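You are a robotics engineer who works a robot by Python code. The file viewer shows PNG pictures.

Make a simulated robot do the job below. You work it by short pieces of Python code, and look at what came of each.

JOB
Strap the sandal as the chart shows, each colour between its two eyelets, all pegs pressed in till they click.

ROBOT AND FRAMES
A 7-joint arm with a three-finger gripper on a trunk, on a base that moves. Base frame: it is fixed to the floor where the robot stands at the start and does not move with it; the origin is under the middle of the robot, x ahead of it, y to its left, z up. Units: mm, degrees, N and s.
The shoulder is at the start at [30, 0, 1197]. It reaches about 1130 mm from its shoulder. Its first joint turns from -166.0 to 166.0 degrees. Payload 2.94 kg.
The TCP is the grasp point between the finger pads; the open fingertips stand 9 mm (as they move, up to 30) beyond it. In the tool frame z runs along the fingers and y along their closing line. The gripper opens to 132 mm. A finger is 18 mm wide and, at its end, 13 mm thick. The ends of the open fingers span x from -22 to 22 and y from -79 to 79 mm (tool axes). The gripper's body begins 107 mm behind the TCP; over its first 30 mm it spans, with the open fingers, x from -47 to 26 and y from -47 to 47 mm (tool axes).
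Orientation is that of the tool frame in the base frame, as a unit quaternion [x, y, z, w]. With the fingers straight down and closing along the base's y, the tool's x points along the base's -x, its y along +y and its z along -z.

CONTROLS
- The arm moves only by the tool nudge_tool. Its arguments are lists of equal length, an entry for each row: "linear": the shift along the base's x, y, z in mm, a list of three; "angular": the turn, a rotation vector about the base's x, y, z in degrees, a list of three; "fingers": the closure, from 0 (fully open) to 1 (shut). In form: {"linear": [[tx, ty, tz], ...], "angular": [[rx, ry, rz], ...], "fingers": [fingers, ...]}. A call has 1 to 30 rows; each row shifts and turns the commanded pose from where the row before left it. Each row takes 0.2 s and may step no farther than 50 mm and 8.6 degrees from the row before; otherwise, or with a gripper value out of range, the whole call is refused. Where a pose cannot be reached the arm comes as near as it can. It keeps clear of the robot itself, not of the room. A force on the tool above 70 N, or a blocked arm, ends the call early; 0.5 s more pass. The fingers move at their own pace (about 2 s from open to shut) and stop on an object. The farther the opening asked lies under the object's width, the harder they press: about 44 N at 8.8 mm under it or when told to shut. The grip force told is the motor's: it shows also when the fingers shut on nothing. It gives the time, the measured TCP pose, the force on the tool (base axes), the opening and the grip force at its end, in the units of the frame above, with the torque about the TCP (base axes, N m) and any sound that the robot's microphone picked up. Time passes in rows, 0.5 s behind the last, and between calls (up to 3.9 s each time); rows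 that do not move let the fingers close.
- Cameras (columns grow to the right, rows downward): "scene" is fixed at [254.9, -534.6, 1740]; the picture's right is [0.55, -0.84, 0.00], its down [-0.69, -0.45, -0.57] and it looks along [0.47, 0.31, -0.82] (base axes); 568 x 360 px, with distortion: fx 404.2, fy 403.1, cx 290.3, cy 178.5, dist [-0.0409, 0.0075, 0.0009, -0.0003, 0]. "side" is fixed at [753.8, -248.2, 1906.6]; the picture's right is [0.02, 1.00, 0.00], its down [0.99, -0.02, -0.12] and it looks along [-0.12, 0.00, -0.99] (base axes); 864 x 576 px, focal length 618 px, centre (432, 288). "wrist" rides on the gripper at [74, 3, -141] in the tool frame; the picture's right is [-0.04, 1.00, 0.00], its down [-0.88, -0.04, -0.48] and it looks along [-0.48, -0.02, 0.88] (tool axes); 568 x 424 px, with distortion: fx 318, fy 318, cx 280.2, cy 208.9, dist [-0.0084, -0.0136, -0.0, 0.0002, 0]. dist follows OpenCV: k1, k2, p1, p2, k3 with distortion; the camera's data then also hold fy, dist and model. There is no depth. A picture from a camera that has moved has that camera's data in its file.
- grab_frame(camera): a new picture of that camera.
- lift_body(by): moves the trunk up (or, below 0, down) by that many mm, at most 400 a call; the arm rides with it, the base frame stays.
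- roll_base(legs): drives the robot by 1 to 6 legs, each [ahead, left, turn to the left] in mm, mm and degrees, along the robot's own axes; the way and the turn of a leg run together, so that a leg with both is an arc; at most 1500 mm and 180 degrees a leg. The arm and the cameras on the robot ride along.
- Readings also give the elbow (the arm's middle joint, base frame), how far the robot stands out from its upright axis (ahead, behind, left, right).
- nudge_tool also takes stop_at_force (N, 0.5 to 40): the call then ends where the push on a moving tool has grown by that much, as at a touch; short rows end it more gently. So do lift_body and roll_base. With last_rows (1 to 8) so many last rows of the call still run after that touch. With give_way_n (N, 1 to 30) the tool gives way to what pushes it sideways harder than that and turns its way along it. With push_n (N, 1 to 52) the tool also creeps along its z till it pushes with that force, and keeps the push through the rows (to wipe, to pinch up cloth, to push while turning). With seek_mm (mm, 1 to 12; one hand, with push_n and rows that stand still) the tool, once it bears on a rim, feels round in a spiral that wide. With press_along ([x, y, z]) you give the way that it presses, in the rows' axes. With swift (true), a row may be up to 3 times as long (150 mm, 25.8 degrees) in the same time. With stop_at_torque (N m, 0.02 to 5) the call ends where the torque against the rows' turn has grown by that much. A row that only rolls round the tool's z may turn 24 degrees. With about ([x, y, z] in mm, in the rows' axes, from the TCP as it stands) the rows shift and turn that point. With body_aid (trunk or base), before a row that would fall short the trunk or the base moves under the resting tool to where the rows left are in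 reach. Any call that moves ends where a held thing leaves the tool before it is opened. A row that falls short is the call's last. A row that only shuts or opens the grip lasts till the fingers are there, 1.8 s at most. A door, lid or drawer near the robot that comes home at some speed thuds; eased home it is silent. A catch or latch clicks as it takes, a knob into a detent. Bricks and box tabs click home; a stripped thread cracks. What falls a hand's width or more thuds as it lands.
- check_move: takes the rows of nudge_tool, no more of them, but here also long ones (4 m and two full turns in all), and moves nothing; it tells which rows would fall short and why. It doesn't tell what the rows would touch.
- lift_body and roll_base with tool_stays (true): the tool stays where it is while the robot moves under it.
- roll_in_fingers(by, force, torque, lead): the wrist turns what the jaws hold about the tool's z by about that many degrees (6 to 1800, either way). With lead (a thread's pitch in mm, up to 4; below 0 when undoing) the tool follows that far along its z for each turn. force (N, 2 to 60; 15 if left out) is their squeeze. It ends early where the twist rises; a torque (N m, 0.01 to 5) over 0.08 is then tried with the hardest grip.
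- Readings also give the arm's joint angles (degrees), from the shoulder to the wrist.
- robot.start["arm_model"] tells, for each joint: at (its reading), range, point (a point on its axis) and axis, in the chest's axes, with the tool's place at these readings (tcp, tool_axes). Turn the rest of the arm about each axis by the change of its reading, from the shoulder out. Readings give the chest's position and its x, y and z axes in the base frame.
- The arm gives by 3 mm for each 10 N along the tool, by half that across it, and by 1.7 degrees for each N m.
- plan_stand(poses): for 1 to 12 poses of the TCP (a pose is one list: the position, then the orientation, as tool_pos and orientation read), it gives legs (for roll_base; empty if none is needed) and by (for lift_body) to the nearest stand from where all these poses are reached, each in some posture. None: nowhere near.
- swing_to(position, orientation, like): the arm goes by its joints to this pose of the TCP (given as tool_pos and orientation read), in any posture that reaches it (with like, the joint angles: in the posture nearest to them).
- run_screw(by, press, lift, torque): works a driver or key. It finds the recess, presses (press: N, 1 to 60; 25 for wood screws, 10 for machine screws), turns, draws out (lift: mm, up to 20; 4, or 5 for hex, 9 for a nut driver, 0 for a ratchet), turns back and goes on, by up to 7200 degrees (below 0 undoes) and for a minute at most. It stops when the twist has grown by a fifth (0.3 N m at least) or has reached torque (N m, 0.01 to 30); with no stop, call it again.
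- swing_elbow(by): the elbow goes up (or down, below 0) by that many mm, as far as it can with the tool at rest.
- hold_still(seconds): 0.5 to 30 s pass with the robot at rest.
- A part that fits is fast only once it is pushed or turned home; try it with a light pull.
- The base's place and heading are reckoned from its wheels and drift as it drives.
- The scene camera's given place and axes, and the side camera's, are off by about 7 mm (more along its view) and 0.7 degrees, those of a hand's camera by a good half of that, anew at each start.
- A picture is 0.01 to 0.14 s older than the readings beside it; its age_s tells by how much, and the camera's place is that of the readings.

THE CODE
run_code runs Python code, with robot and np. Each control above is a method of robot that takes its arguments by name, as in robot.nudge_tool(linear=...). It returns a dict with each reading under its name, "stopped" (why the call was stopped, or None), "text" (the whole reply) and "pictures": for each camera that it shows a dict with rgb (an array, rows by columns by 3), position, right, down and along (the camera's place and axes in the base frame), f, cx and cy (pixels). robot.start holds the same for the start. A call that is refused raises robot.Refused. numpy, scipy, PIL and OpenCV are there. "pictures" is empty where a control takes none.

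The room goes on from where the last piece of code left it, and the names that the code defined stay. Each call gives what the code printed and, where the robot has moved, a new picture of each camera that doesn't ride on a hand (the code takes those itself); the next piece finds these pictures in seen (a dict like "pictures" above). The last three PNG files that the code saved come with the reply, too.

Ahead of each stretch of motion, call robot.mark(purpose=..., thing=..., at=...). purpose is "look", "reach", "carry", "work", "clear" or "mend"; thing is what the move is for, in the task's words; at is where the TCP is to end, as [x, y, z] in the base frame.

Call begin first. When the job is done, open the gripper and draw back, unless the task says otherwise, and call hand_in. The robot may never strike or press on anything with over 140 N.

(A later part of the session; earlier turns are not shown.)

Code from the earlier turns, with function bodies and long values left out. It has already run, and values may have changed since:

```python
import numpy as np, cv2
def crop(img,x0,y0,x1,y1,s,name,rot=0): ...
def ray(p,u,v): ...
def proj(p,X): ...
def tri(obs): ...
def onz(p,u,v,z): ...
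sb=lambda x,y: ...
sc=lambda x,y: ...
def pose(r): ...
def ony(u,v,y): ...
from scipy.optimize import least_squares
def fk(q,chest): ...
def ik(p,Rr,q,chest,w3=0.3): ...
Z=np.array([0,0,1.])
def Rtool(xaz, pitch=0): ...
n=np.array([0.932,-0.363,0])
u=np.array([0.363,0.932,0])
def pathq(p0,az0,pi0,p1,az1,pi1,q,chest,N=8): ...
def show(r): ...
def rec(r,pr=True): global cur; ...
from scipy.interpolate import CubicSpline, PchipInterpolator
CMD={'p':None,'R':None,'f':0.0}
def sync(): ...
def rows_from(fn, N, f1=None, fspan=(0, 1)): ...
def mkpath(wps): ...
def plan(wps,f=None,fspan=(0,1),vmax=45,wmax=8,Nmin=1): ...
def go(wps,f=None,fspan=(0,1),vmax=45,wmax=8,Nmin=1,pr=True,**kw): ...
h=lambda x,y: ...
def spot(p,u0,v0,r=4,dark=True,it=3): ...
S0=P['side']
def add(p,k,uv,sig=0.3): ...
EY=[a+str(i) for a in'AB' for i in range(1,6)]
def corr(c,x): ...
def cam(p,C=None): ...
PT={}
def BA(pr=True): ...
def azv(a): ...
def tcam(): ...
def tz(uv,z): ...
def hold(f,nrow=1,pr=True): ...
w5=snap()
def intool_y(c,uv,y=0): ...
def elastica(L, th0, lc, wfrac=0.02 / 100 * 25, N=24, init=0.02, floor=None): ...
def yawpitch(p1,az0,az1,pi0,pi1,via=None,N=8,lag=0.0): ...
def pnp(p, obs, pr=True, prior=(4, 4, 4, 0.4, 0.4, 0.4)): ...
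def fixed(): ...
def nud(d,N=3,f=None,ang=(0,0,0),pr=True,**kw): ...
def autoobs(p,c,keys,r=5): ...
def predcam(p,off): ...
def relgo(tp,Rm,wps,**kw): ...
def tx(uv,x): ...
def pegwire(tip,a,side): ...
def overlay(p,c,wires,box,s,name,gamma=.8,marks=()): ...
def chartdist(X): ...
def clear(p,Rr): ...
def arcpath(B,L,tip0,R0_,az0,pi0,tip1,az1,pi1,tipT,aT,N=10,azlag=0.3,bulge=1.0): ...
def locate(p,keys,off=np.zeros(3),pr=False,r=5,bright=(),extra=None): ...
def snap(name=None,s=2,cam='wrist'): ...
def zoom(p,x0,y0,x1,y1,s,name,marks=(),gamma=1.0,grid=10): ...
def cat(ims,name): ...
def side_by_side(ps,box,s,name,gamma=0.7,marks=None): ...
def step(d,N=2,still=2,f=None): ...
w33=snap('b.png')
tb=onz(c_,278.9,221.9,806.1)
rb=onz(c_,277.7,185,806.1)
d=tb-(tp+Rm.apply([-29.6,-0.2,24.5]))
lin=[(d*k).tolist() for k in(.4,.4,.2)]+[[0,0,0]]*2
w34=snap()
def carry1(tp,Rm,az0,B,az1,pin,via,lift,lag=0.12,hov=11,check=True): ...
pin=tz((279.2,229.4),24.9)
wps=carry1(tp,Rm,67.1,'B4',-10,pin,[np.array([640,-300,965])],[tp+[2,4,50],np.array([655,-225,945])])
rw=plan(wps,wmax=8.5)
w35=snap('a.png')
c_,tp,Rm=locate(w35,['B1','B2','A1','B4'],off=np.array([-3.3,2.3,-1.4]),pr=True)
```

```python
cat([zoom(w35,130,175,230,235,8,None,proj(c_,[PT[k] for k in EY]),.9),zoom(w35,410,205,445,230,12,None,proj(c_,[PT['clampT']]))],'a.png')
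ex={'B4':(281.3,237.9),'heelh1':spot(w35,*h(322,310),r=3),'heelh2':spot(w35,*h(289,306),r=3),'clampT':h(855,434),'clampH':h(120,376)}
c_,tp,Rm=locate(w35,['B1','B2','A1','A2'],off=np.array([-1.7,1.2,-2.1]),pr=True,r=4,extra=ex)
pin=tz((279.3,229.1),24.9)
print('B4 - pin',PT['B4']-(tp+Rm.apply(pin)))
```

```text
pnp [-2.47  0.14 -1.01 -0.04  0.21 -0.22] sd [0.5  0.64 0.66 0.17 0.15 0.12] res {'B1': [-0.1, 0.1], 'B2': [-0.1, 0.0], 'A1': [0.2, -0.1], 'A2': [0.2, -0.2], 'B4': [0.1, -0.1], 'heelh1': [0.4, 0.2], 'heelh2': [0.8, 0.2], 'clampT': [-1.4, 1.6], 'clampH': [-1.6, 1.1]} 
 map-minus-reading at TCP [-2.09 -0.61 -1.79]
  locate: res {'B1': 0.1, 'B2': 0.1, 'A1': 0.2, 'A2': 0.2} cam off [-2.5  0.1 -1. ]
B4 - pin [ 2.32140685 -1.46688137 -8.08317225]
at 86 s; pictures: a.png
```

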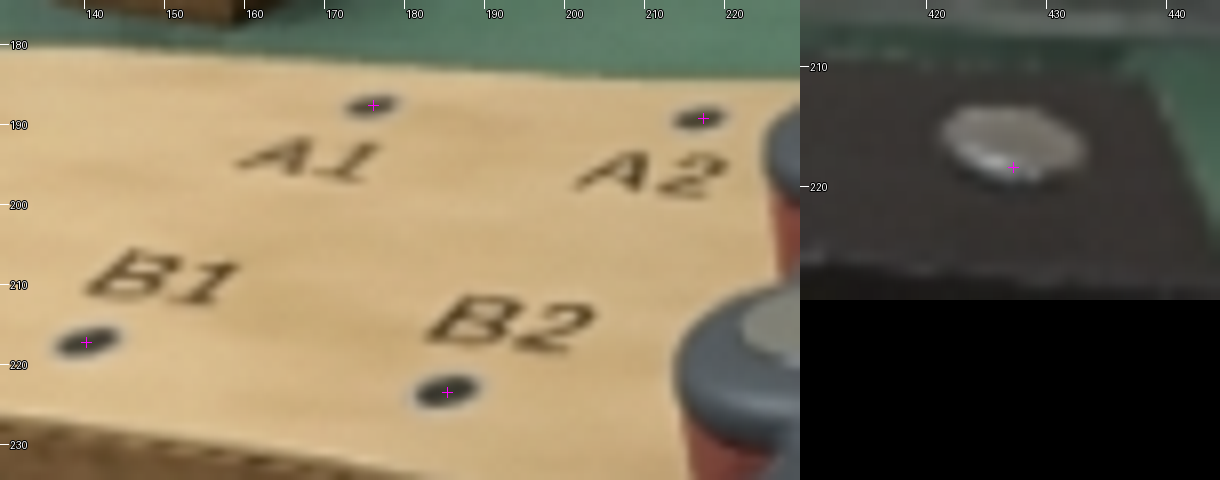

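```python
d=np.array([2.0,-1.5,0])
lin=[(d*.6+[0,0,-3]).tolist(),(d*.4+[0,0,-2.5]).tolist(),[0,0,-2],[0,0,-2]]+[(np.array([0,0,-2.2])+0.3*u).tolist()]*4+[[0,0,0]]
robot.mark(purpose='work',thing='blue strap, first peg into B4',at=(tp+d+[0,0,-14.5]).tolist())
r=rec(robot.nudge_tool(linear=lin,angular=[[0,0,0]]*len(lin),fingers=[.96]*len(lin),stop_at_force=13))
w36=snap();c_,tp,Rm=locate(w36,['B1','B2','A1','A2'],off=np.array([-2.2,0.5,-1.4]),r=4);print('B4 in tool',Rm.inv().apply(PT['B4']-tp))
side_by_side([w35,w36],(255,180,305,245),12,'b.png',marks=[(),proj(c_,[PT['B4']])])
```

```text
{'t': 87.8, 'stopped': None, 'tool_pos': [628.3, -355.8, 856.3], 'orientation': [0.703, -0.059, 0.706, 0.064], 'wrist_force': [0.5, 0.6, 7.7], 'moment': [0.0, -0.18, 0.03], 'opening': 12.3, 'gripper_force': 26.2, 'joint angles': [89.3, 60.7, 28.8, 84.7, 100.7, 89.3, 5.2]}
   joints allow a turn about the tool's z of [170.0, -180.0]
  locate: res {'B1': 0.0, 'B2': 0.1, 'A1': 0.1, 'A2': 0.1} cam off [-4.1  0.5 -2.2]
B4 in tool [-22.67727891  -0.45026195  24.84280143]
at 88 s; pictures: scene, side, b.png
```

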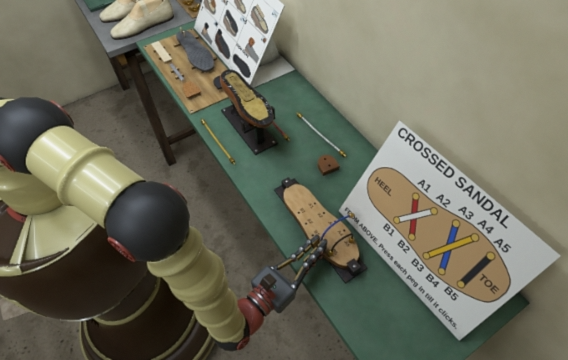

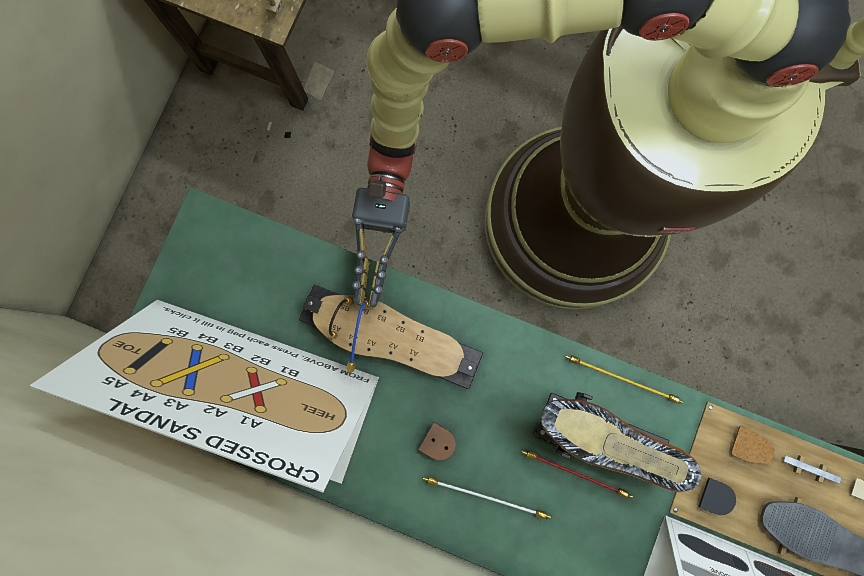

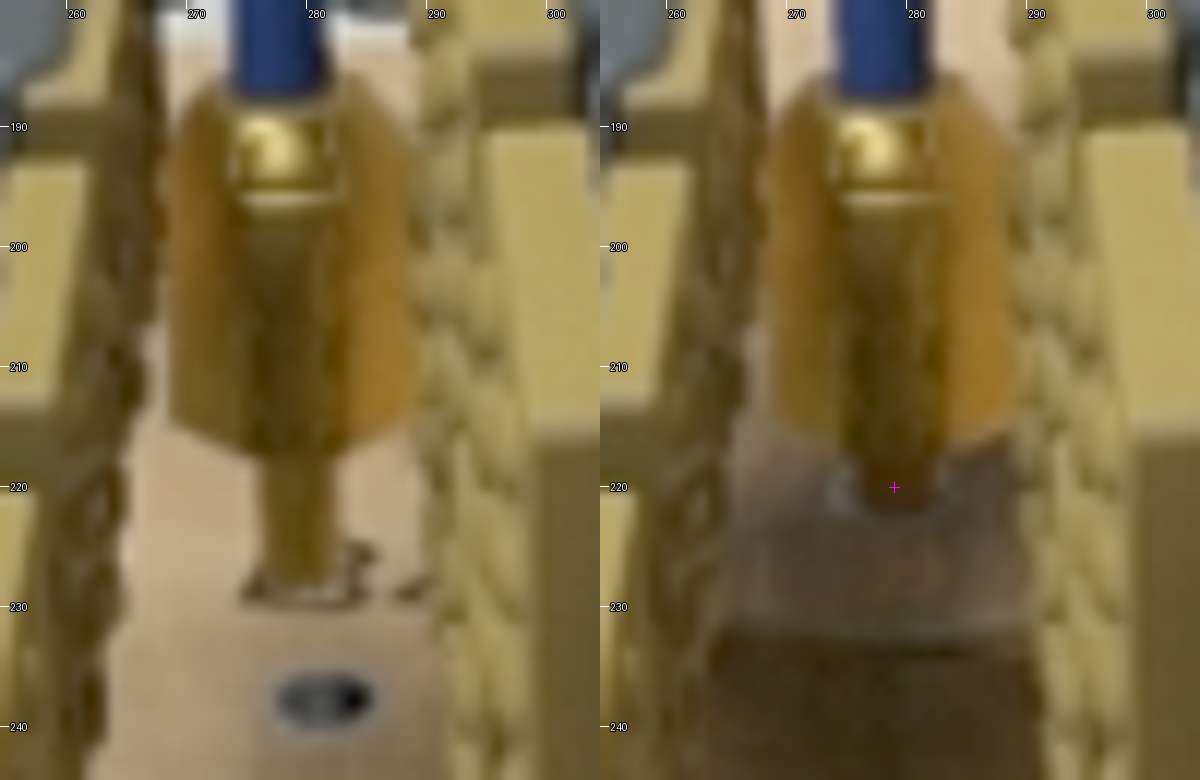

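```python
def toppos(az,load_mm,rise=22.5,fwd=3.0,lat=0.0,fo=.875):
    f_=azv(az);side=azv(az+90)
    lin=[(lat*side+[0,0,load_mm]).tolist(),[0,0,0],[0,0,5.],(fwd*.5*f_+[0,0,(rise-5)*.55]).tolist(),(fwd*.5*f_+[0,0,(rise-5)*.45]).tolist(),[0,0,0]]
    r=rec(robot.nudge_tool(linear=lin,angular=[[0,0,0]]*6,fingers=[CMD['f'],fo,fo,fo,fo,.955]));CMD['f']=.955;return r
robot.mark(purpose='reach',thing='blue strap, top of the peg in B4',at=(tp+[3,0,22.5]).tolist())
toppos(-10,3.6,lat=-0.7)
w37=snap();c_,tp,Rm=locate(w37,['B1','B2','A1','A2'],off=np.array([-3,0.5,-1.7]),r=4);print('B4 in tool',Rm.inv().apply(PT['B4']-tp))
zoom(w37,255,195,305,270,12,'b.png',proj(c_,[PT['B4']+[0,0,k] for k in(0,4.6,21.6)]),.7)
```

```text
{'t': 90.5, 'stopped': None, 'tool_pos': [628.5, -355.4, 877.9], 'orientation': [0.705, -0.061, 0.704, 0.063], 'wrist_force': [-0.4, -0.6, 0.2], 'moment': [0.0, 0.02, 0.04], 'opening': 6.5, 'gripper_force': 0.0, 'joint angles': [89.1, 57.2, 28.9, 87.4, 100.9, 88.8, 6.0]}
   joints allow a turn about the tool's z of [160.0, -180.0]
  locate: res {'B1': 0.0, 'B2': 0.1, 'A1': 0.0, 'A2': 0.1} cam off [-2.3  1.  -1. ]
B4 in tool [-45.75808167  -0.96543926  23.22638929]
at 92 s; pictures: scene, side, b.png
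```

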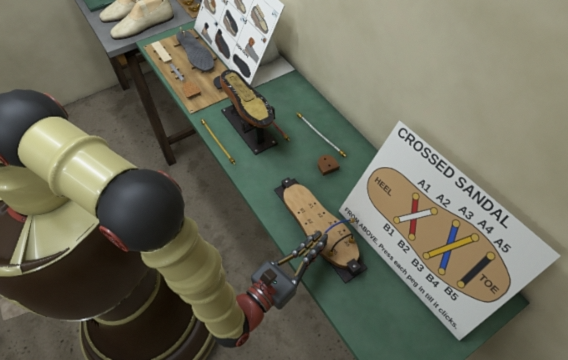

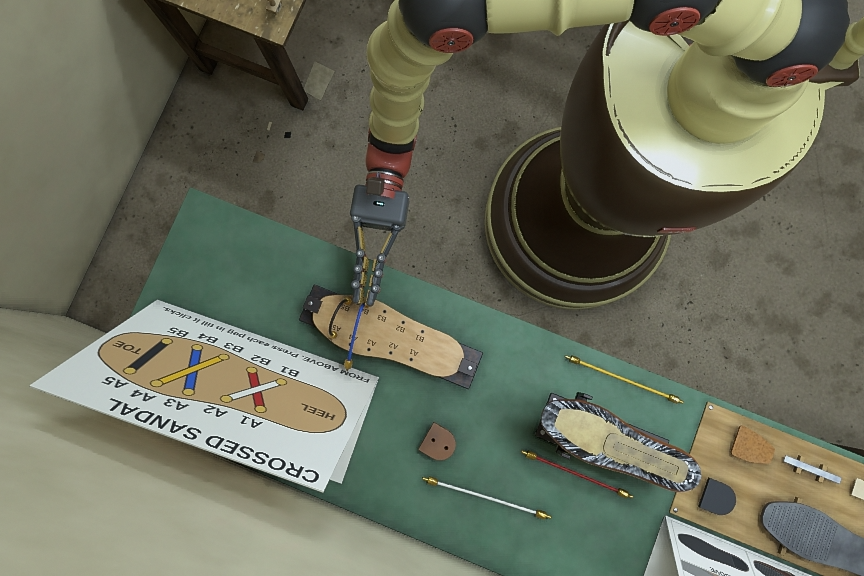

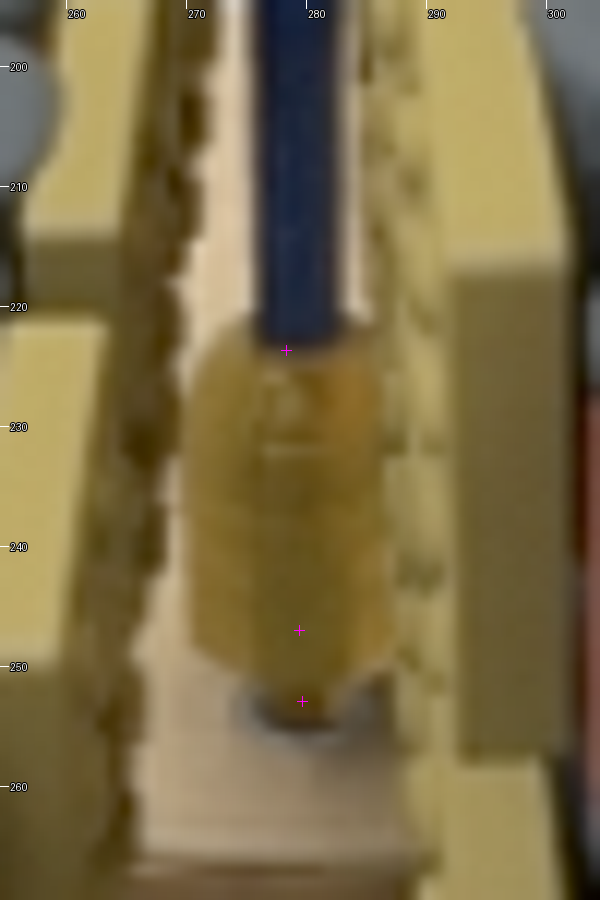

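```python
side=azv(80)
lin=[(0.6*side+[0,0,-3]).tolist()]+[(0.6*side+[0,0,-4.2]).tolist()]*3+[[0,0,0]]*2
robot.mark(purpose='work',thing='blue strap, press peg home in B4',at=(tp+[0,0,-7]).tolist())
r=rec(robot.nudge_tool(linear=lin,angular=[[0,0,0]]*len(lin),fingers=[.955]*len(lin)))
w38=snap();c_,tp,Rm=locate(w38,['B1','B2','A1','A2'],off=np.array([-3,0.5,-1.7]),r=4);print('B4 in tool',Rm.inv().apply(PT['B4']-tp))
zoom(w38,255,195,305,270,12,'b.png',proj(c_,[PT['B4']+[0,0,17],PT['B4']-6*azv(-10)]),.7)
```

```text
{'t': 93.8, 'stopped': None, 'tool_pos': [628.6, -354.2, 870.6], 'orientation': [0.698, -0.058, 0.71, 0.067], 'wrist_force': [-1.8, 0.4, 19.7], 'moment': [-0.15, -0.41, 0.0], 'opening': 6.5, 'gripper_force': 0.0, 'joint angles': [89.1, 59.1, 29.0, 85.8, 101.1, 89.8, 5.3]}
   mean force [-2.26, 0.43, 18.87]
   joints allow a turn about the tool's z of [170.0, -180.0]
   heard snap
  locate: res {'B1': 0.1, 'B2': 0.1, 'A1': 0.1, 'A2': 0.0} cam off [-3.6  1.6 -0.7]
B4 in tool [-38.32075055  -0.54304983  23.94131665]
at 94 s; pictures: scene, side, b.png
```

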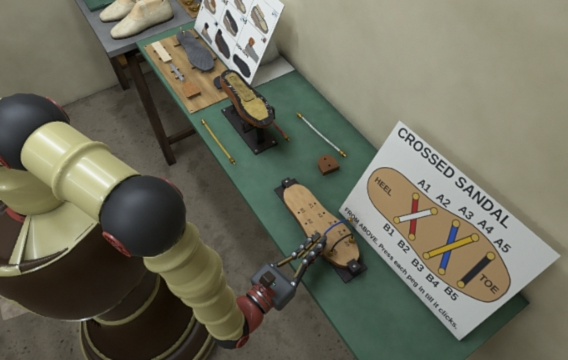

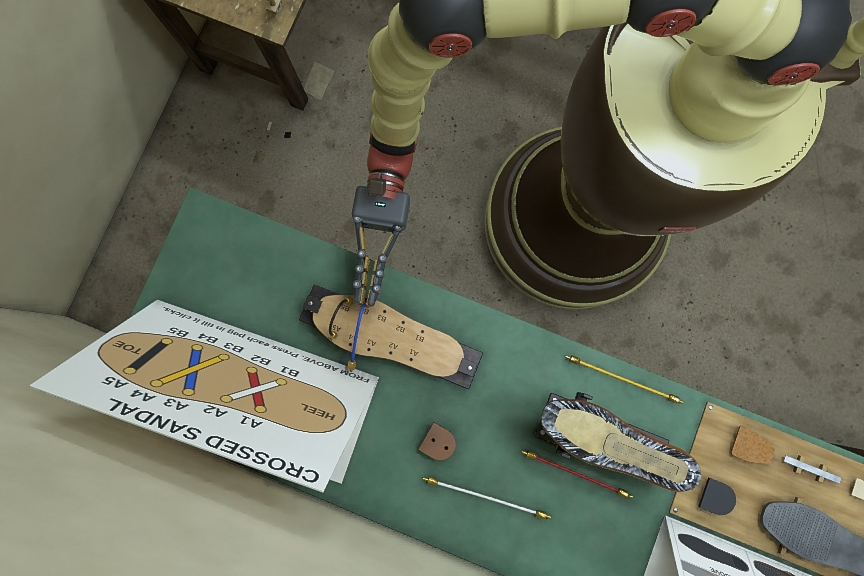

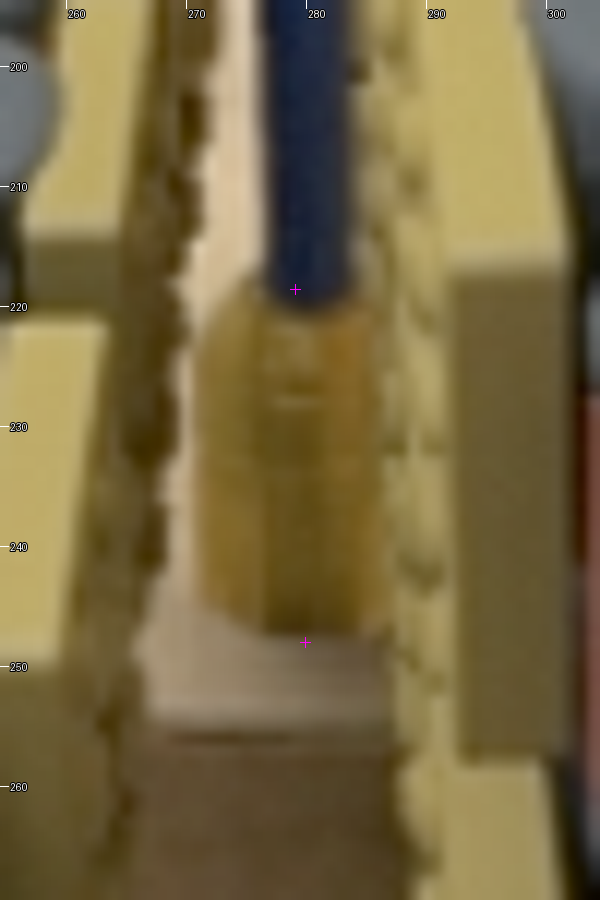

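```python
robot.mark(purpose='reach',thing='blue strap, second peg',at=(tp+[8,-1,30]).tolist())
lin=[(-1.0*side+[0,0,5]).tolist(),(-1.0*side+[0,0,5]).tolist(),[1,0,8],[3,-.5,12],[4,-.7,8]]
r=rec(robot.nudge_tool(linear=lin,angular=[[0,0,0]]*5,fingers=[.955,.9,.86,.84,.84]));CMD['f']=.84
w39=snap('a.png');c_,tp,Rm=locate(w39,['B1','B2','A1','A2'],off=np.array([-3,0.5,-1.7]),r=4);print(tp)
sd=snap(cam='side');sn=snap(cam='scene')
cat([zoom(sd,325,335,375,395,12,None),zoom(sn,320,190,375,250,12,None)],'b.png')
```

```text
{'t': 95.8, 'stopped': None, 'tool_pos': [638.1, -357.5, 900.9], 'orientation': [0.704, -0.061, 0.704, 0.064], 'wrist_force': [0.4, 0.1, 0.4], 'moment': [0.01, 0.0, 0.02], 'opening': 20.5, 'gripper_force': 0.0, 'joint angles': [88.1, 55.1, 27.3, 90.5, 102.0, 88.6, 6.6]}
   joints allow a turn about the tool's z of [160.0, -180.0]
  locate: res {'B1': 0.1, 'B2': 0.4, 'A1': 0.5, 'A2': 4.8} cam off [-4.3  0.1  0.9]
[ 634.19167747 -357.56772998  901.68722656]
at 96 s; pictures: scene, side, a.png, b.png
```

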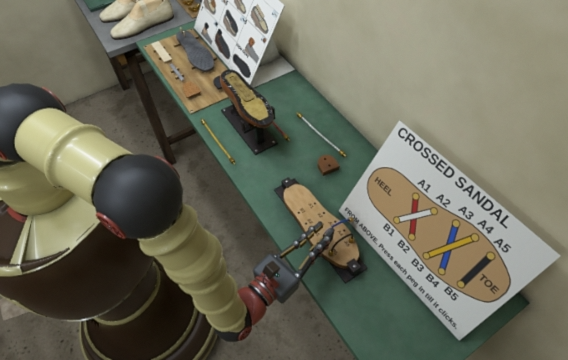

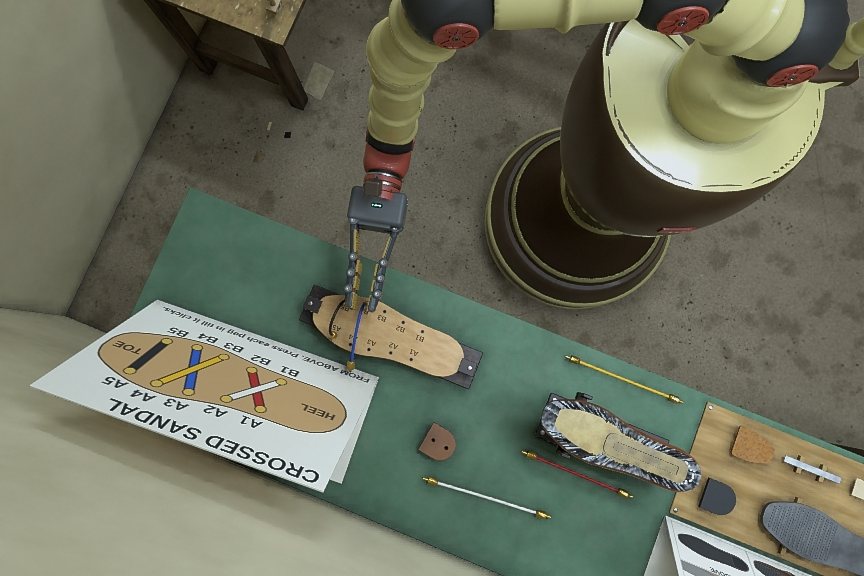

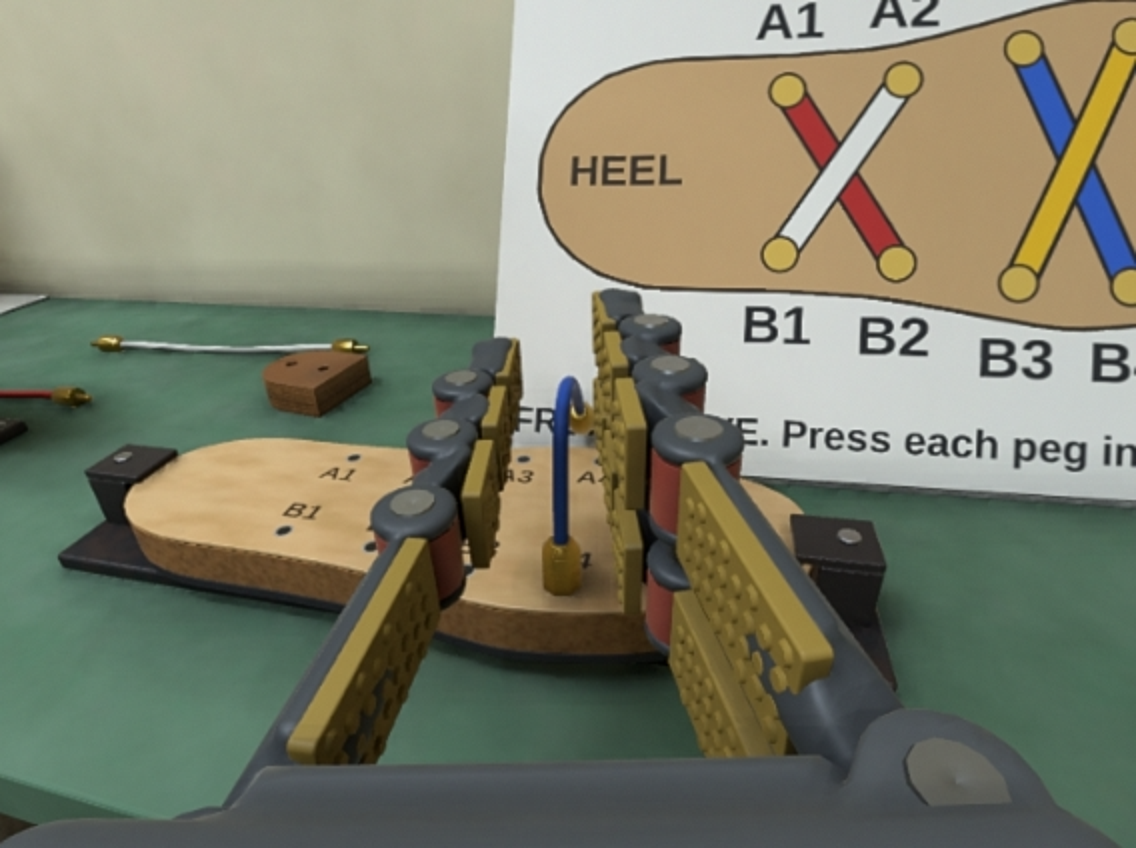

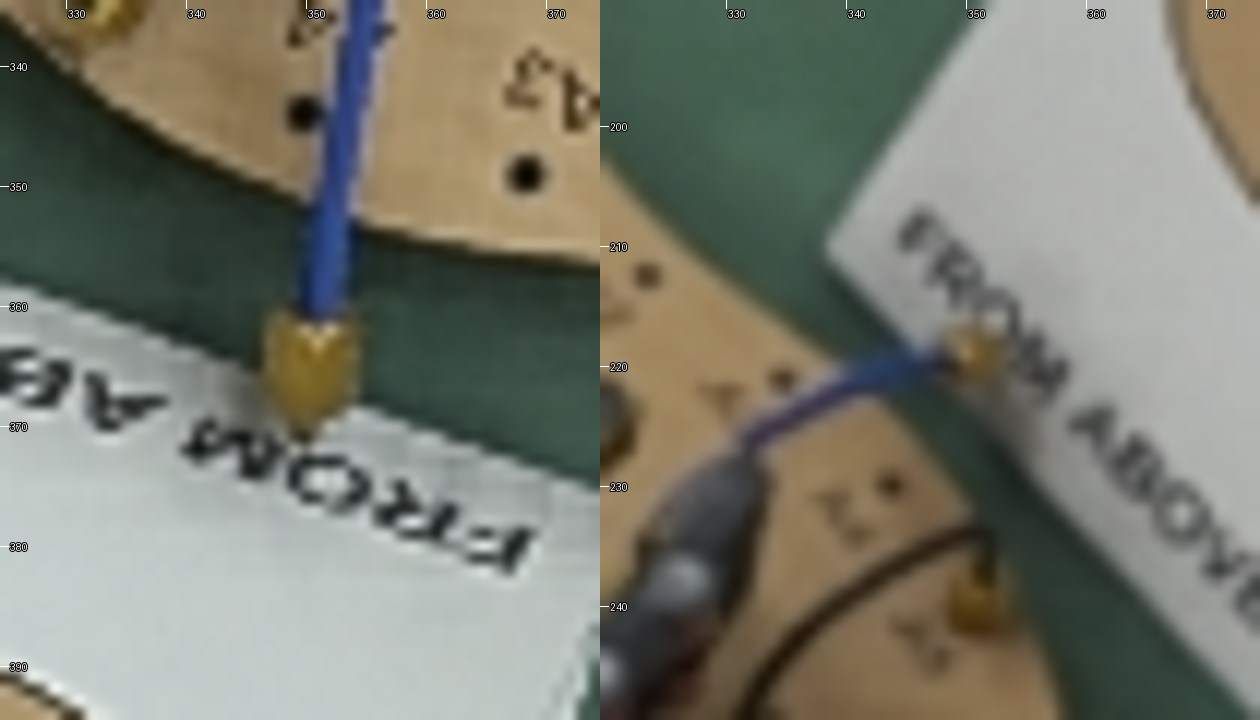

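```python
ex={'heelh1':spot(w39,*h(323,368),r=3),'heelh2':spot(w39,*h(290,364),r=3)}
c39,tp,Rm=locate(w39,['B1','A1','A3'],off=np.array([-3,0.5,-1.2]),r=4,extra=ex,pr=True);print(tp)
cat([zoom(w39,272,180,305,225,18,None,gamma=.9),zoom(sn,340,210,362,230,28,None,gamma=.9)],'a.png')
X,e=tri([(cam(sd),350.5,365.3),(cam(sn),351,219.2),(c39,291,208)]);print(X,e,chartdist(X[None]))
cord=[(356.5,318),(355.2,333),(353.7,343),(352.3,353),(351.2,361)]
pl=azv(np.degrees(np.arctan2(*(X-PT['B4'])[[1,0]]))+90)
def onplane(c,uv,p0,nn):
    o,d=ray(c,*uv);return o+d*((p0-o)@nn)/(d@nn)
for uv in[(332,226.3),(337,223),(342,220.5),(346,219.5),(348.5,219.3),(351,219.2)]:
    Y=onplane(cam(sn),uv,PT['B4'],pl)-PT['B4'];print(np.hypot(*Y[:2]).round(),Y[2].round())
for lc in(70,75,80,85):
    Q,t=elastica(142,0.03,lc,0.004,init=.08);print(lc,(Q[-1]+9*t+[0,17]).round(),np.degrees(np.arctan2(*t)).round(),(Q[:,1].max()+17).round())
print(np.hypot(*(X-PT['B4'])[:2]),(X-PT['B4'])[2])
```

```text
pnp [-3.14  2.01 -1.3  -0.12  0.23 -0.31] sd [0.7  1.03 0.95 0.19 0.2  0.17] res {'B1': [-0.0, 0.1], 'A1': [0.0, -0.1], 'A3': [-0.0, -0.0], 'heelh1': [0.3, 0.2], 'heelh2': [0.4, 0.1]} 
 map-minus-reading at TCP [-2.08  1.28 -0.09]
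  locate: res {'B1': 0.1, 'A1': 0.1, 'A3': 0.0} cam off [-3.1  2.  -1.3]
[ 636.02377601 -356.21530663  900.80954416]
[ 754.67496393 -387.06473268  833.53890207] [0.8798064852804977, 0.765154421572315, 0.26189268205707983] [20.82980283]
36.0 53.0
53.0 49.0
72.0 39.0
88.0 24.0
99.0 12.0
110.0 -1.0
70 [118.   5.] 134.0 51.0
75 [122.  22.] 125.0 56.0
80 [124.  40.] 115.0 61.0
85 [123.  60.] 103.0 69.0
108.94532896079183 1.9529594514829114
at 96 s; pictures: a.png
```

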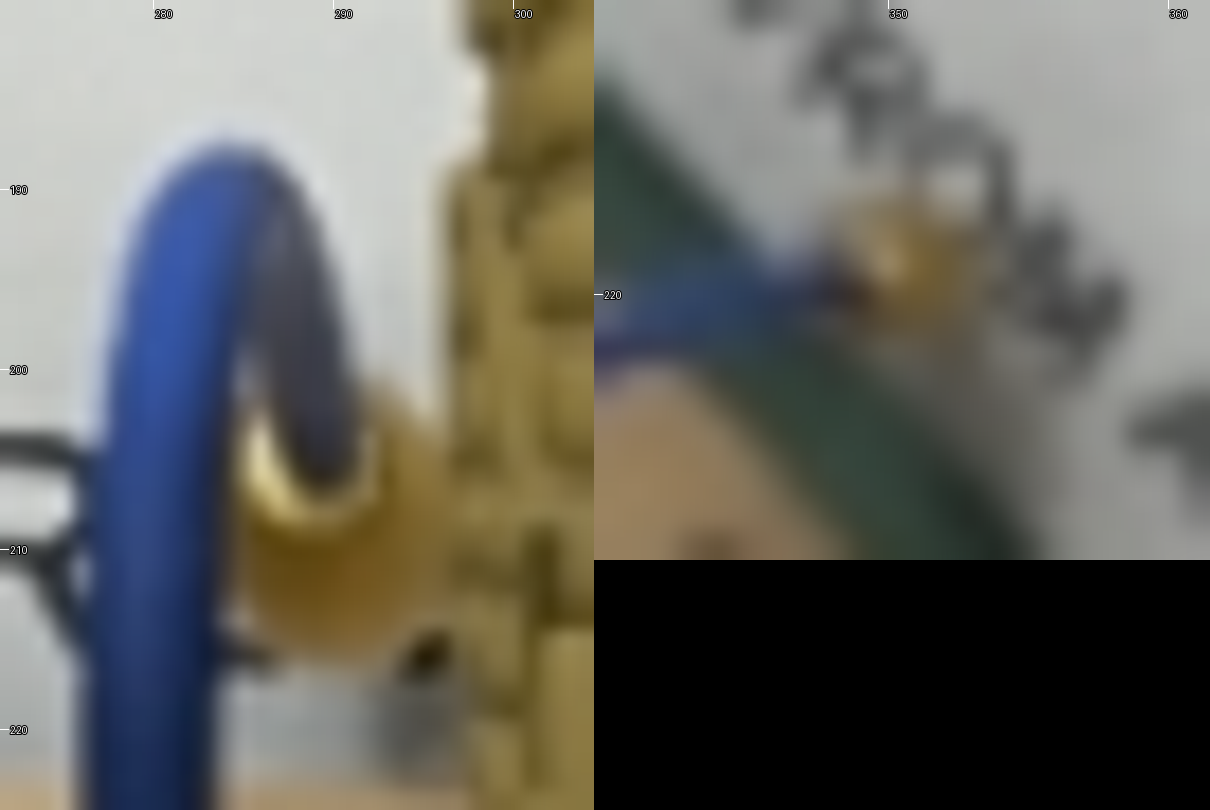

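```python
# sole outline from the first overhead wrist picture and the side picture
def sole_outline():
    c=cam(S0);im=S0['rgb'].astype(np.float32)
    gx,gy=np.meshgrid(np.arange(690,860,.5),np.arange(-200,130,.5));X=gx[...,None]*n+gy[...,None]*u;X[...,2]=831.6
    U=proj(c,X.reshape(-1,3)).reshape(*gx.shape,2).astype(np.float32);o=cv2.remap(im,U[...,0],U[...,1],cv2.INTER_CUBIC)
    m=((o[...,0]-o[...,2])>25)&(o[...,0]>115);res={}
    for j in range(0,gx.shape[0]):
        k=np.where(m[j]&(gx[j]<840))[0]
        if len(k)>20: res[gy[j,0]]=(gx[j,k[0]],gx[j,k[-1]])
    return res
SO=sole_outline()
print({k:SO[k] for k in SO if k%10==0 and -150<=k<=40})
print({k:(round(PT[k]@n,1),round(PT[k]@u,1)) for k in EY},X@n,X@u)
for A in('A3','A4','A1','A2'):
    for mis in(10,15,20,25):
        tT=np.array([-6.5,0,26])+21*np.array([np.sin(np.radians(mis)),0,np.cos(np.radians(mis))])
        print(A,mis,[(a_,clear(PT[A]-[0,0,11]-Rtool(a_,-mis).apply(tT),Rtool(a_,-mis))[0].item()) for a_ in(-50,-35,-21,0,15,30)])
```

```text
{np.float64(-150.0): (np.float64(737.0), np.float64(808.5)), np.float64(-140.0): (np.float64(733.0), np.float64(812.5)), np.float64(-130.0): (np.float64(730.0), np.float64(816.0)), np.float64(-120.0): (np.float64(727.5), np.float64(818.5)), np.float64(-110.0): (np.float64(725.5), np.float64(820.0)), np.float64(-100.0): (np.float64(724.0), np.float64(820.5)), np.float64(-90.0): (np.float64(723.0), np.float64(821.0)), np.float64(-80.0): (np.float64(723.0), np.float64(820.0)), np.float64(-70.0): (np.float64(724.0), np.float64(819.0)), np.float64(-60.0): (np.float64(726.0), np.float64(816.0)), np.float64(-50.0): (np.float64(727.5), np.float64(814.0)), np.float64(-40.0): (np.float64(729.5), np.float64(812.0)), np.float64(-30.0): (np.float64(731.5), np.float64(810.5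)), np.float64(-20.0): (np.float64(732.5), np.float64(809.0)), np.float64(-10.0): (np.float64(733.5), np.float64(809.0)), np.float64(0.0): (np.float64(734.5), np.float64(809.0)), np.float64(10.0): (np.float64(690.0), np.float64(809.0)), np.float64(20.0): (np.float64(690.0), np.float64(809.5)), np.float64(30.0): (np.float64(690.0), np.float64(810.0)), np.float64(40.0): (np.float64(736.5), np.float64(810.5))}
{'A1': (np.float64(798.2), np.float64(6.8)), 'A2': (np.float64(799.6), np.float64(-30.1)), 'A3': (np.float64(807.2), np.float64(-67.2)), 'A4': (np.float64(809.8), np.float64(-100.1)), 'A5': (np.float64(804.5), np.float64(-132.8)), 'B1': (np.float64(746.8), np.float64(8.6)), 'B2': (np.float64(743.3), np.float64(-28.1)), 'B3': (np.float64(736.7), np.float64(-64.7)), 'B4': (np.float64(735.4), np.float64(-97.4)), 'B5': (np.float64(741.6), np.float64(-130.6))} 843.8615643468637 -86.79731894811059
A3 10 [(-50, 22.0), (-35, 22.0), (-21, 20.0), (0, 23.0), (15, 22.0), (30, 22.0)]
A3 15 [(-50, 15.0), (-35, 4.0), (-21, 2.0), (0, 6.0), (15, 21.0), (30, 22.0)]
A3 20 [(-50, 0.0), (-35, 0.0), (-21, 0.0), (0, 0.0), (15, 21.0), (30, 21.0)]
A3 25 [(-50, 0.0), (-35, 0.0), (-21, 0.0), (0, 3.0), (15, 21.0), (30, 21.0)]
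A4 10 [(-50, 20.0), (-35, 20.0), (-21, 18.0), (0, 21.0), (15, 20.0), (30, 20.0)]
A4 15 [(-50, 13.0), (-35, 2.0), (-21, 0.0), (0, 4.0), (15, 17.0), (30, 20.0)]
A4 20 [(-50, 0.0), (-35, 0.0), (-21, 0.0), (0, 0.0), (15, 7.0), (30, 19.0)]
A4 25 [(-50, 0.0), (-35, 0.0), (-21, 0.0), (0, 0.0), (15, 7.0), (30, 19.0)]
A1 10 [(-50, 39.0), (-35, 34.0), (-21, 36.0), (0, 45.0), (15, 51.0), (30, 59.0)]
A1 15 [(-50, 23.0), (-35, 17.0), (-21, 24.0), (0, 44.0), (15, 50.0), (30, 58.0)]
A1 20 [(-50, 6.0), (-35, 1.0), (-21, 21.0), (0, 44.0), (15, 50.0), (30, 57.0)]
A1 25 [(-50, 0.0), (-35, 0.0), (-21, 21.0), (0, 42.0), (15, 49.0), (30, 56.0)]
A2 10 [(-50, 31.0), (-35, 29.0), (-21, 28.0), (0, 29.0), (15, 28.0), (30, 32.0)]
A2 15 [(-50, 22.0), (-35, 11.0), (-21, 10.0), (0, 29.0), (15, 28.0), (30, 31.0)]
A2 20 [(-50, 5.0), (-35, 0.0), (-21, 0.0), (0, 29.0), (15, 27.0), (30, 30.0)]
A2 25 [(-50, 0.0), (-35, 0.0), (-21, 0.0), (0, 29.0), (15, 27.0), (30, 29.0)]
at 96 s; pictures: none, as the robot has not moved
```

```python
azp=-15.6;beta=43
a=np.sin(np.radians(beta))*azv(azp)-np.cos(np.radians(beta))*Z
G=X-2.5*a
Rg=Rtool(azp,beta-7);pg=G-Rg.apply([-6.5,0,26+14]);print(pg)
wps=[(np.array([670,-363,928]),Rtool(-12,72)),(np.array([712,-375,912]),Rtool(-15,48)),(pg,Rg)]
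robot.mark(purpose='reach',thing='blue strap, second peg',at=(G-Rg.apply([-6.5,0,26])).tolist())
r=relgo(tp,Rm,wps,f=.84)
w40=snap('a.png');sd=snap(cam='side');sn=snap(cam='scene')
zoom(w40,240,140,320,230,10,'b.png',proj(predcam(w40,np.array([-2,1,0])),[G,X+19*a]),.8)
cat([zoom(sd,325,325,375,385,12,None),zoom(sn,320,190,375,250,12,None)],'c.png')
```

```text
[ 735.45236236 -381.69768588  871.54857024]
{'t': 98.8, 'stopped': None, 'tool_pos': [736.9, -380.4, 871.2], 'orientation': [0.941, -0.13, 0.309, 0.038], 'wrist_force': [0.2, -0.1, -0.2], 'moment': [-0.01, -0.01, 0.0], 'opening': 20.5, 'gripper_force': 0.0, 'joint angles': [67.2, 42.6, 14.3, 97.4, 87.5, 28.0, 47.5]}
   joints allow a turn about the tool's z of [120.0, -260.0]
  rows 9 err [ 1.4  1.3 -0.3] [ 0.41 -0.41  0.03]
at 99 s; pictures: scene, side, a.png, b.png, c.png
```

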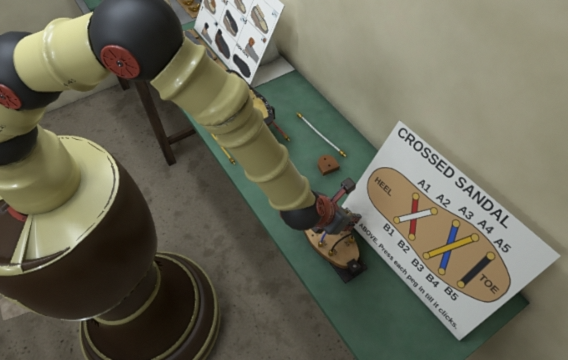

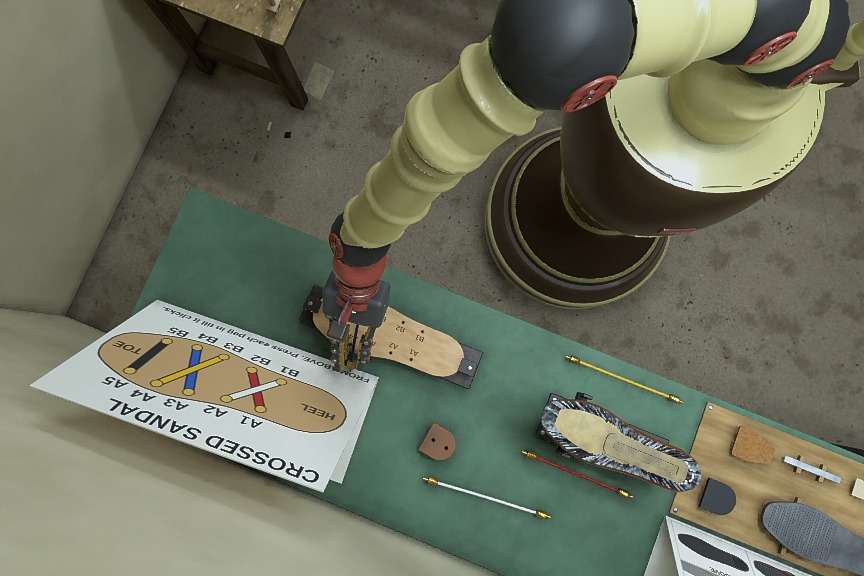

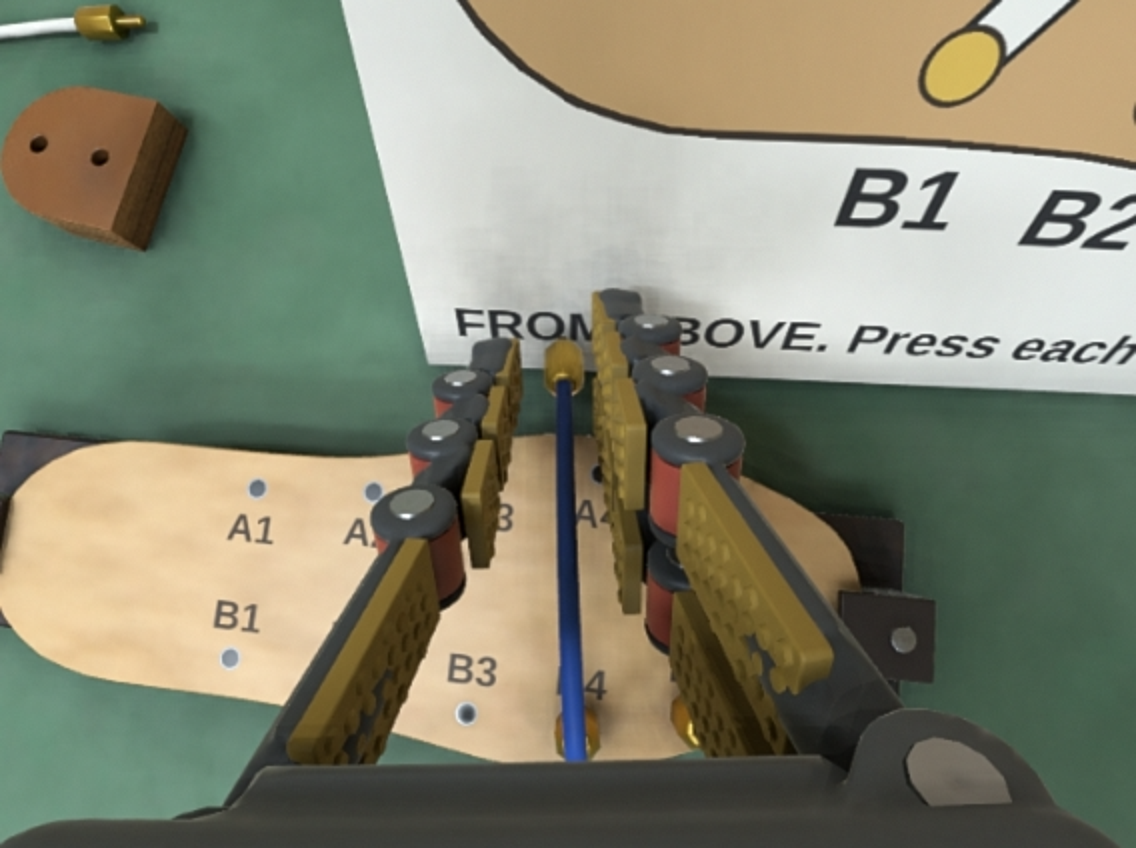

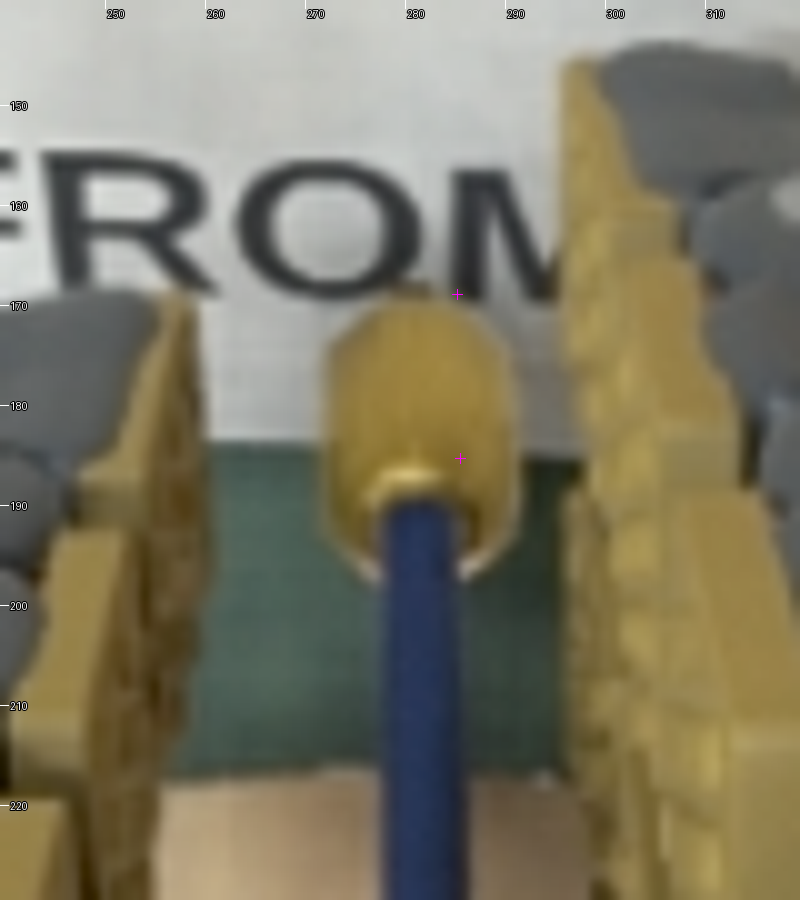

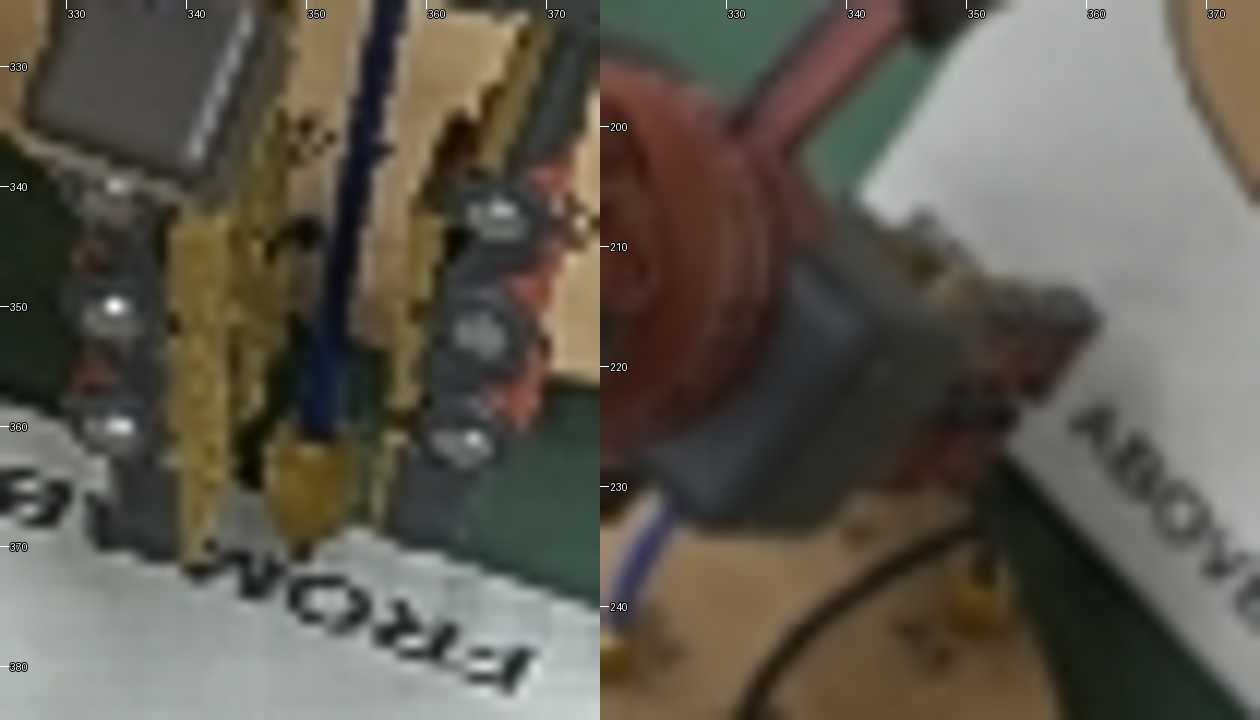

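```python
def ring(p,u0,v0,R0):
    # centre of an eyelet by its lack of the sole's orange colour (works in glare too)
    a=p['rgb'].astype(float);g=(a[...,0]-a[...,2])/(a.sum(2)+30)
    for _ in range(4):
        r=int(np.ceil(R0));x0,y0=int(round(u0)),int(round(v0));ys,xs=np.mgrid[y0-r:y0+r+1,x0-r:x0+r+1]
        ok=(ys>=0)&(xs>=0)&(ys<g.shape[0])&(xs<g.shape[1])&((xs-u0)**2+(ys-v0)**2<=R0*R0)
        v=g[ys[ok],xs[ok]];bg=np.percentile(v,85);wt=np.clip((bg-v)/(bg-np.percentile(v,10))*2-.6,0,1)
        u0,v0=(wt*xs[ok]).sum()/wt.sum(),(wt*ys[ok]).sum()/wt.sum()
    return u0,v0
ob={k:ring(w40,*h(*uv),7) for k,uv in dict(A1=(258,489),B1=(230,658),B3=(466,714)).items()}
ob['heelh1']=spot(w40,*h(100,157),r=6);ob['heelh2']=spot(w40,*h(39,144),r=6);ob['wh0t']=h(145,22)
c40,tp,Rm=pnp(w40,ob)
def fitpeg(obs,tip0,a0,prior=None):
    def un(x):
        a=np.sin(x[3])*azv(np.degrees(x[4]))-np.cos(x[3])*Z;return x[:3],a
    def f(x):
        t,a=un(x);r=[((proj(c,t-s*a)[0]-uv)/sg) for c,s,uv,sg in obs]
        if prior: r.append([(np.degrees(x[3])-prior[0])/prior[1],(np.degrees(x[4])-prior[2])/prior[3]])
        return np.concatenate(r)
    s=least_squares(f,np.r_[tip0,np.arccos(-a0[2]),np.arctan2(a0[1],a0[0])]);t,a=un(s.x)
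    sd_=np.sqrt(np.diag(np.linalg.inv(s.jac.T@s.jac)))
    print('tip',t.round(1),'beta',np.degrees(s.x[3]).round(1),'az',np.degrees(s.x[4]).round(1),'sd',sd_[:3].round(1),np.degrees(sd_[3:]).round(1),'res',s.fun.round(1));return t,a
tW,aW=fitpeg([(c40,17.75,(281.4,184),.4),(c40,28,(281.6,192.2),.6),(c40,1,(280.5,170.6),.6),(c39,28,(289.2,205.3),.8),(c39,17.75,(290.5,208.3),.8),(cam(sd),28,(351.2,361),.6),(cam(sd),17.75,(350.4,365),.5),(cam(sd),0,(349.6,371.3),.7)],X+19*a,a)
print('G in tool',Rm.inv().apply(tW-20.8*aW-tp),'axis',Rm.inv().apply(aW))
overlay(w40,c40,pegwire(tW,aW,Rm.apply([0,1,0])),(262,160,302,205),18,'a.png')
```

```text
pnp [-4.51 -0.07  0.28 -0.17 -0.05 -0.2 ] sd [0.65 1.04 0.72 0.31 0.16 0.1 ] res {'A1': [0.0, 0.1], 'B1': [-0.1, 0.0], 'B3': [0.0, -0.0], 'heelh1': [0.9, 0.2], 'heelh2': [0.9, 0.3], 'wh0t': [-1.5, -1.0]} 
 map-minus-reading at TCP [-2.77  0.85  0.6 ]
tip [ 764.7 -389.2  821.1] beta 43.5 az -14.4 sd [0.3 0.4 0.7] [1.2 1.5] res [-0.6 -1.  -0.2  0.2  0.4  0.3  0.9 -0.1 -0.1  0.6 -0.5 -1.2  0.1 -1.2  0.2  0. ]
G in tool [-6.81369948  1.52463659 39.17393363] axis [ 0.12208248 -0.01232938  0.99244338]
at 99 s; pictures: a.png
```

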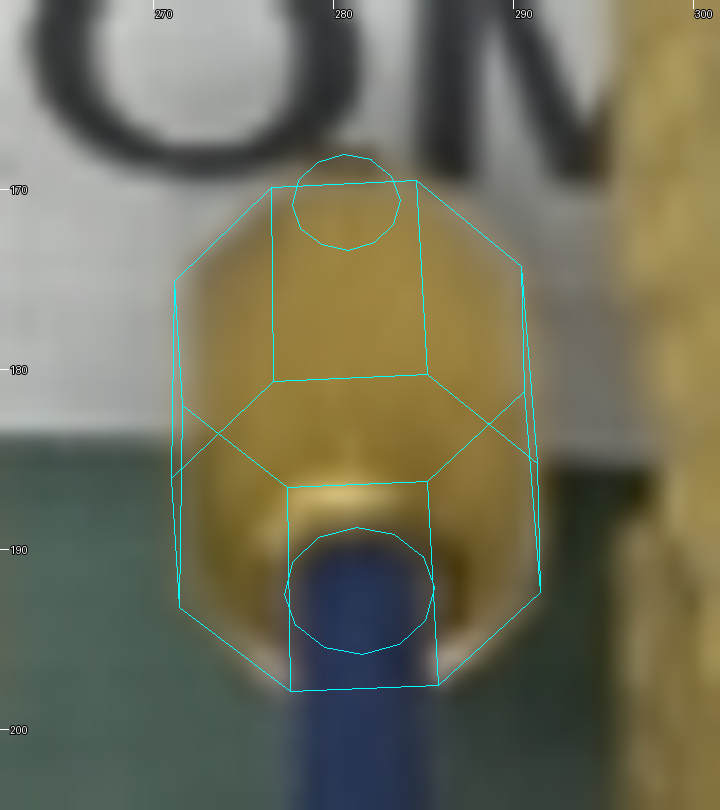

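```python
Gt=Rm.inv().apply(tW-20.8*aW-tp);dT=Gt-[-6.5,0,26];d=Rm.apply(dT)
lin=[(d*k).tolist() for k in(.4,.4,.2)]+[[0,0,0]]*2
r=rec(robot.nudge_tool(linear=lin,angular=[[0,0,0]]*5,fingers=[.84,.84,.85,1,1]));CMD['f']=1
tipT=Rm.inv().apply(tW-tp)-dT;aT=Rm.inv().apply(aW);aT[1]=0;tipT[1]=0;tp=tp+d;print(tipT,aT)
w41=snap();overlay(w41,tcam(),pegwire(tipT,aT,[0,1,0]),(255,165,305,220),16,'a.png')
```

```text
{'t': 101.1, 'stopped': None, 'tool_pos': [745.1, -383.8, 860.4], 'orientation': [0.942, -0.13, 0.306, 0.036], 'wrist_force': [-0.1, 0.3, 0.1], 'moment': [0.0, 0.03, 0.0], 'opening': 12.4, 'gripper_force': 44.3, 'joint angles': [66.6, 44.3, 13.9, 95.8, 86.9, 27.7, 48.7]}
   mean force [0.14, 0.0, 0.28]
   joints allow a turn about the tool's z of [120.0, -260.0]
[-3.96068436  0.         46.64282221] [0.12208248 0.         0.99244338]
at 101 s; pictures: scene, side, a.png
```

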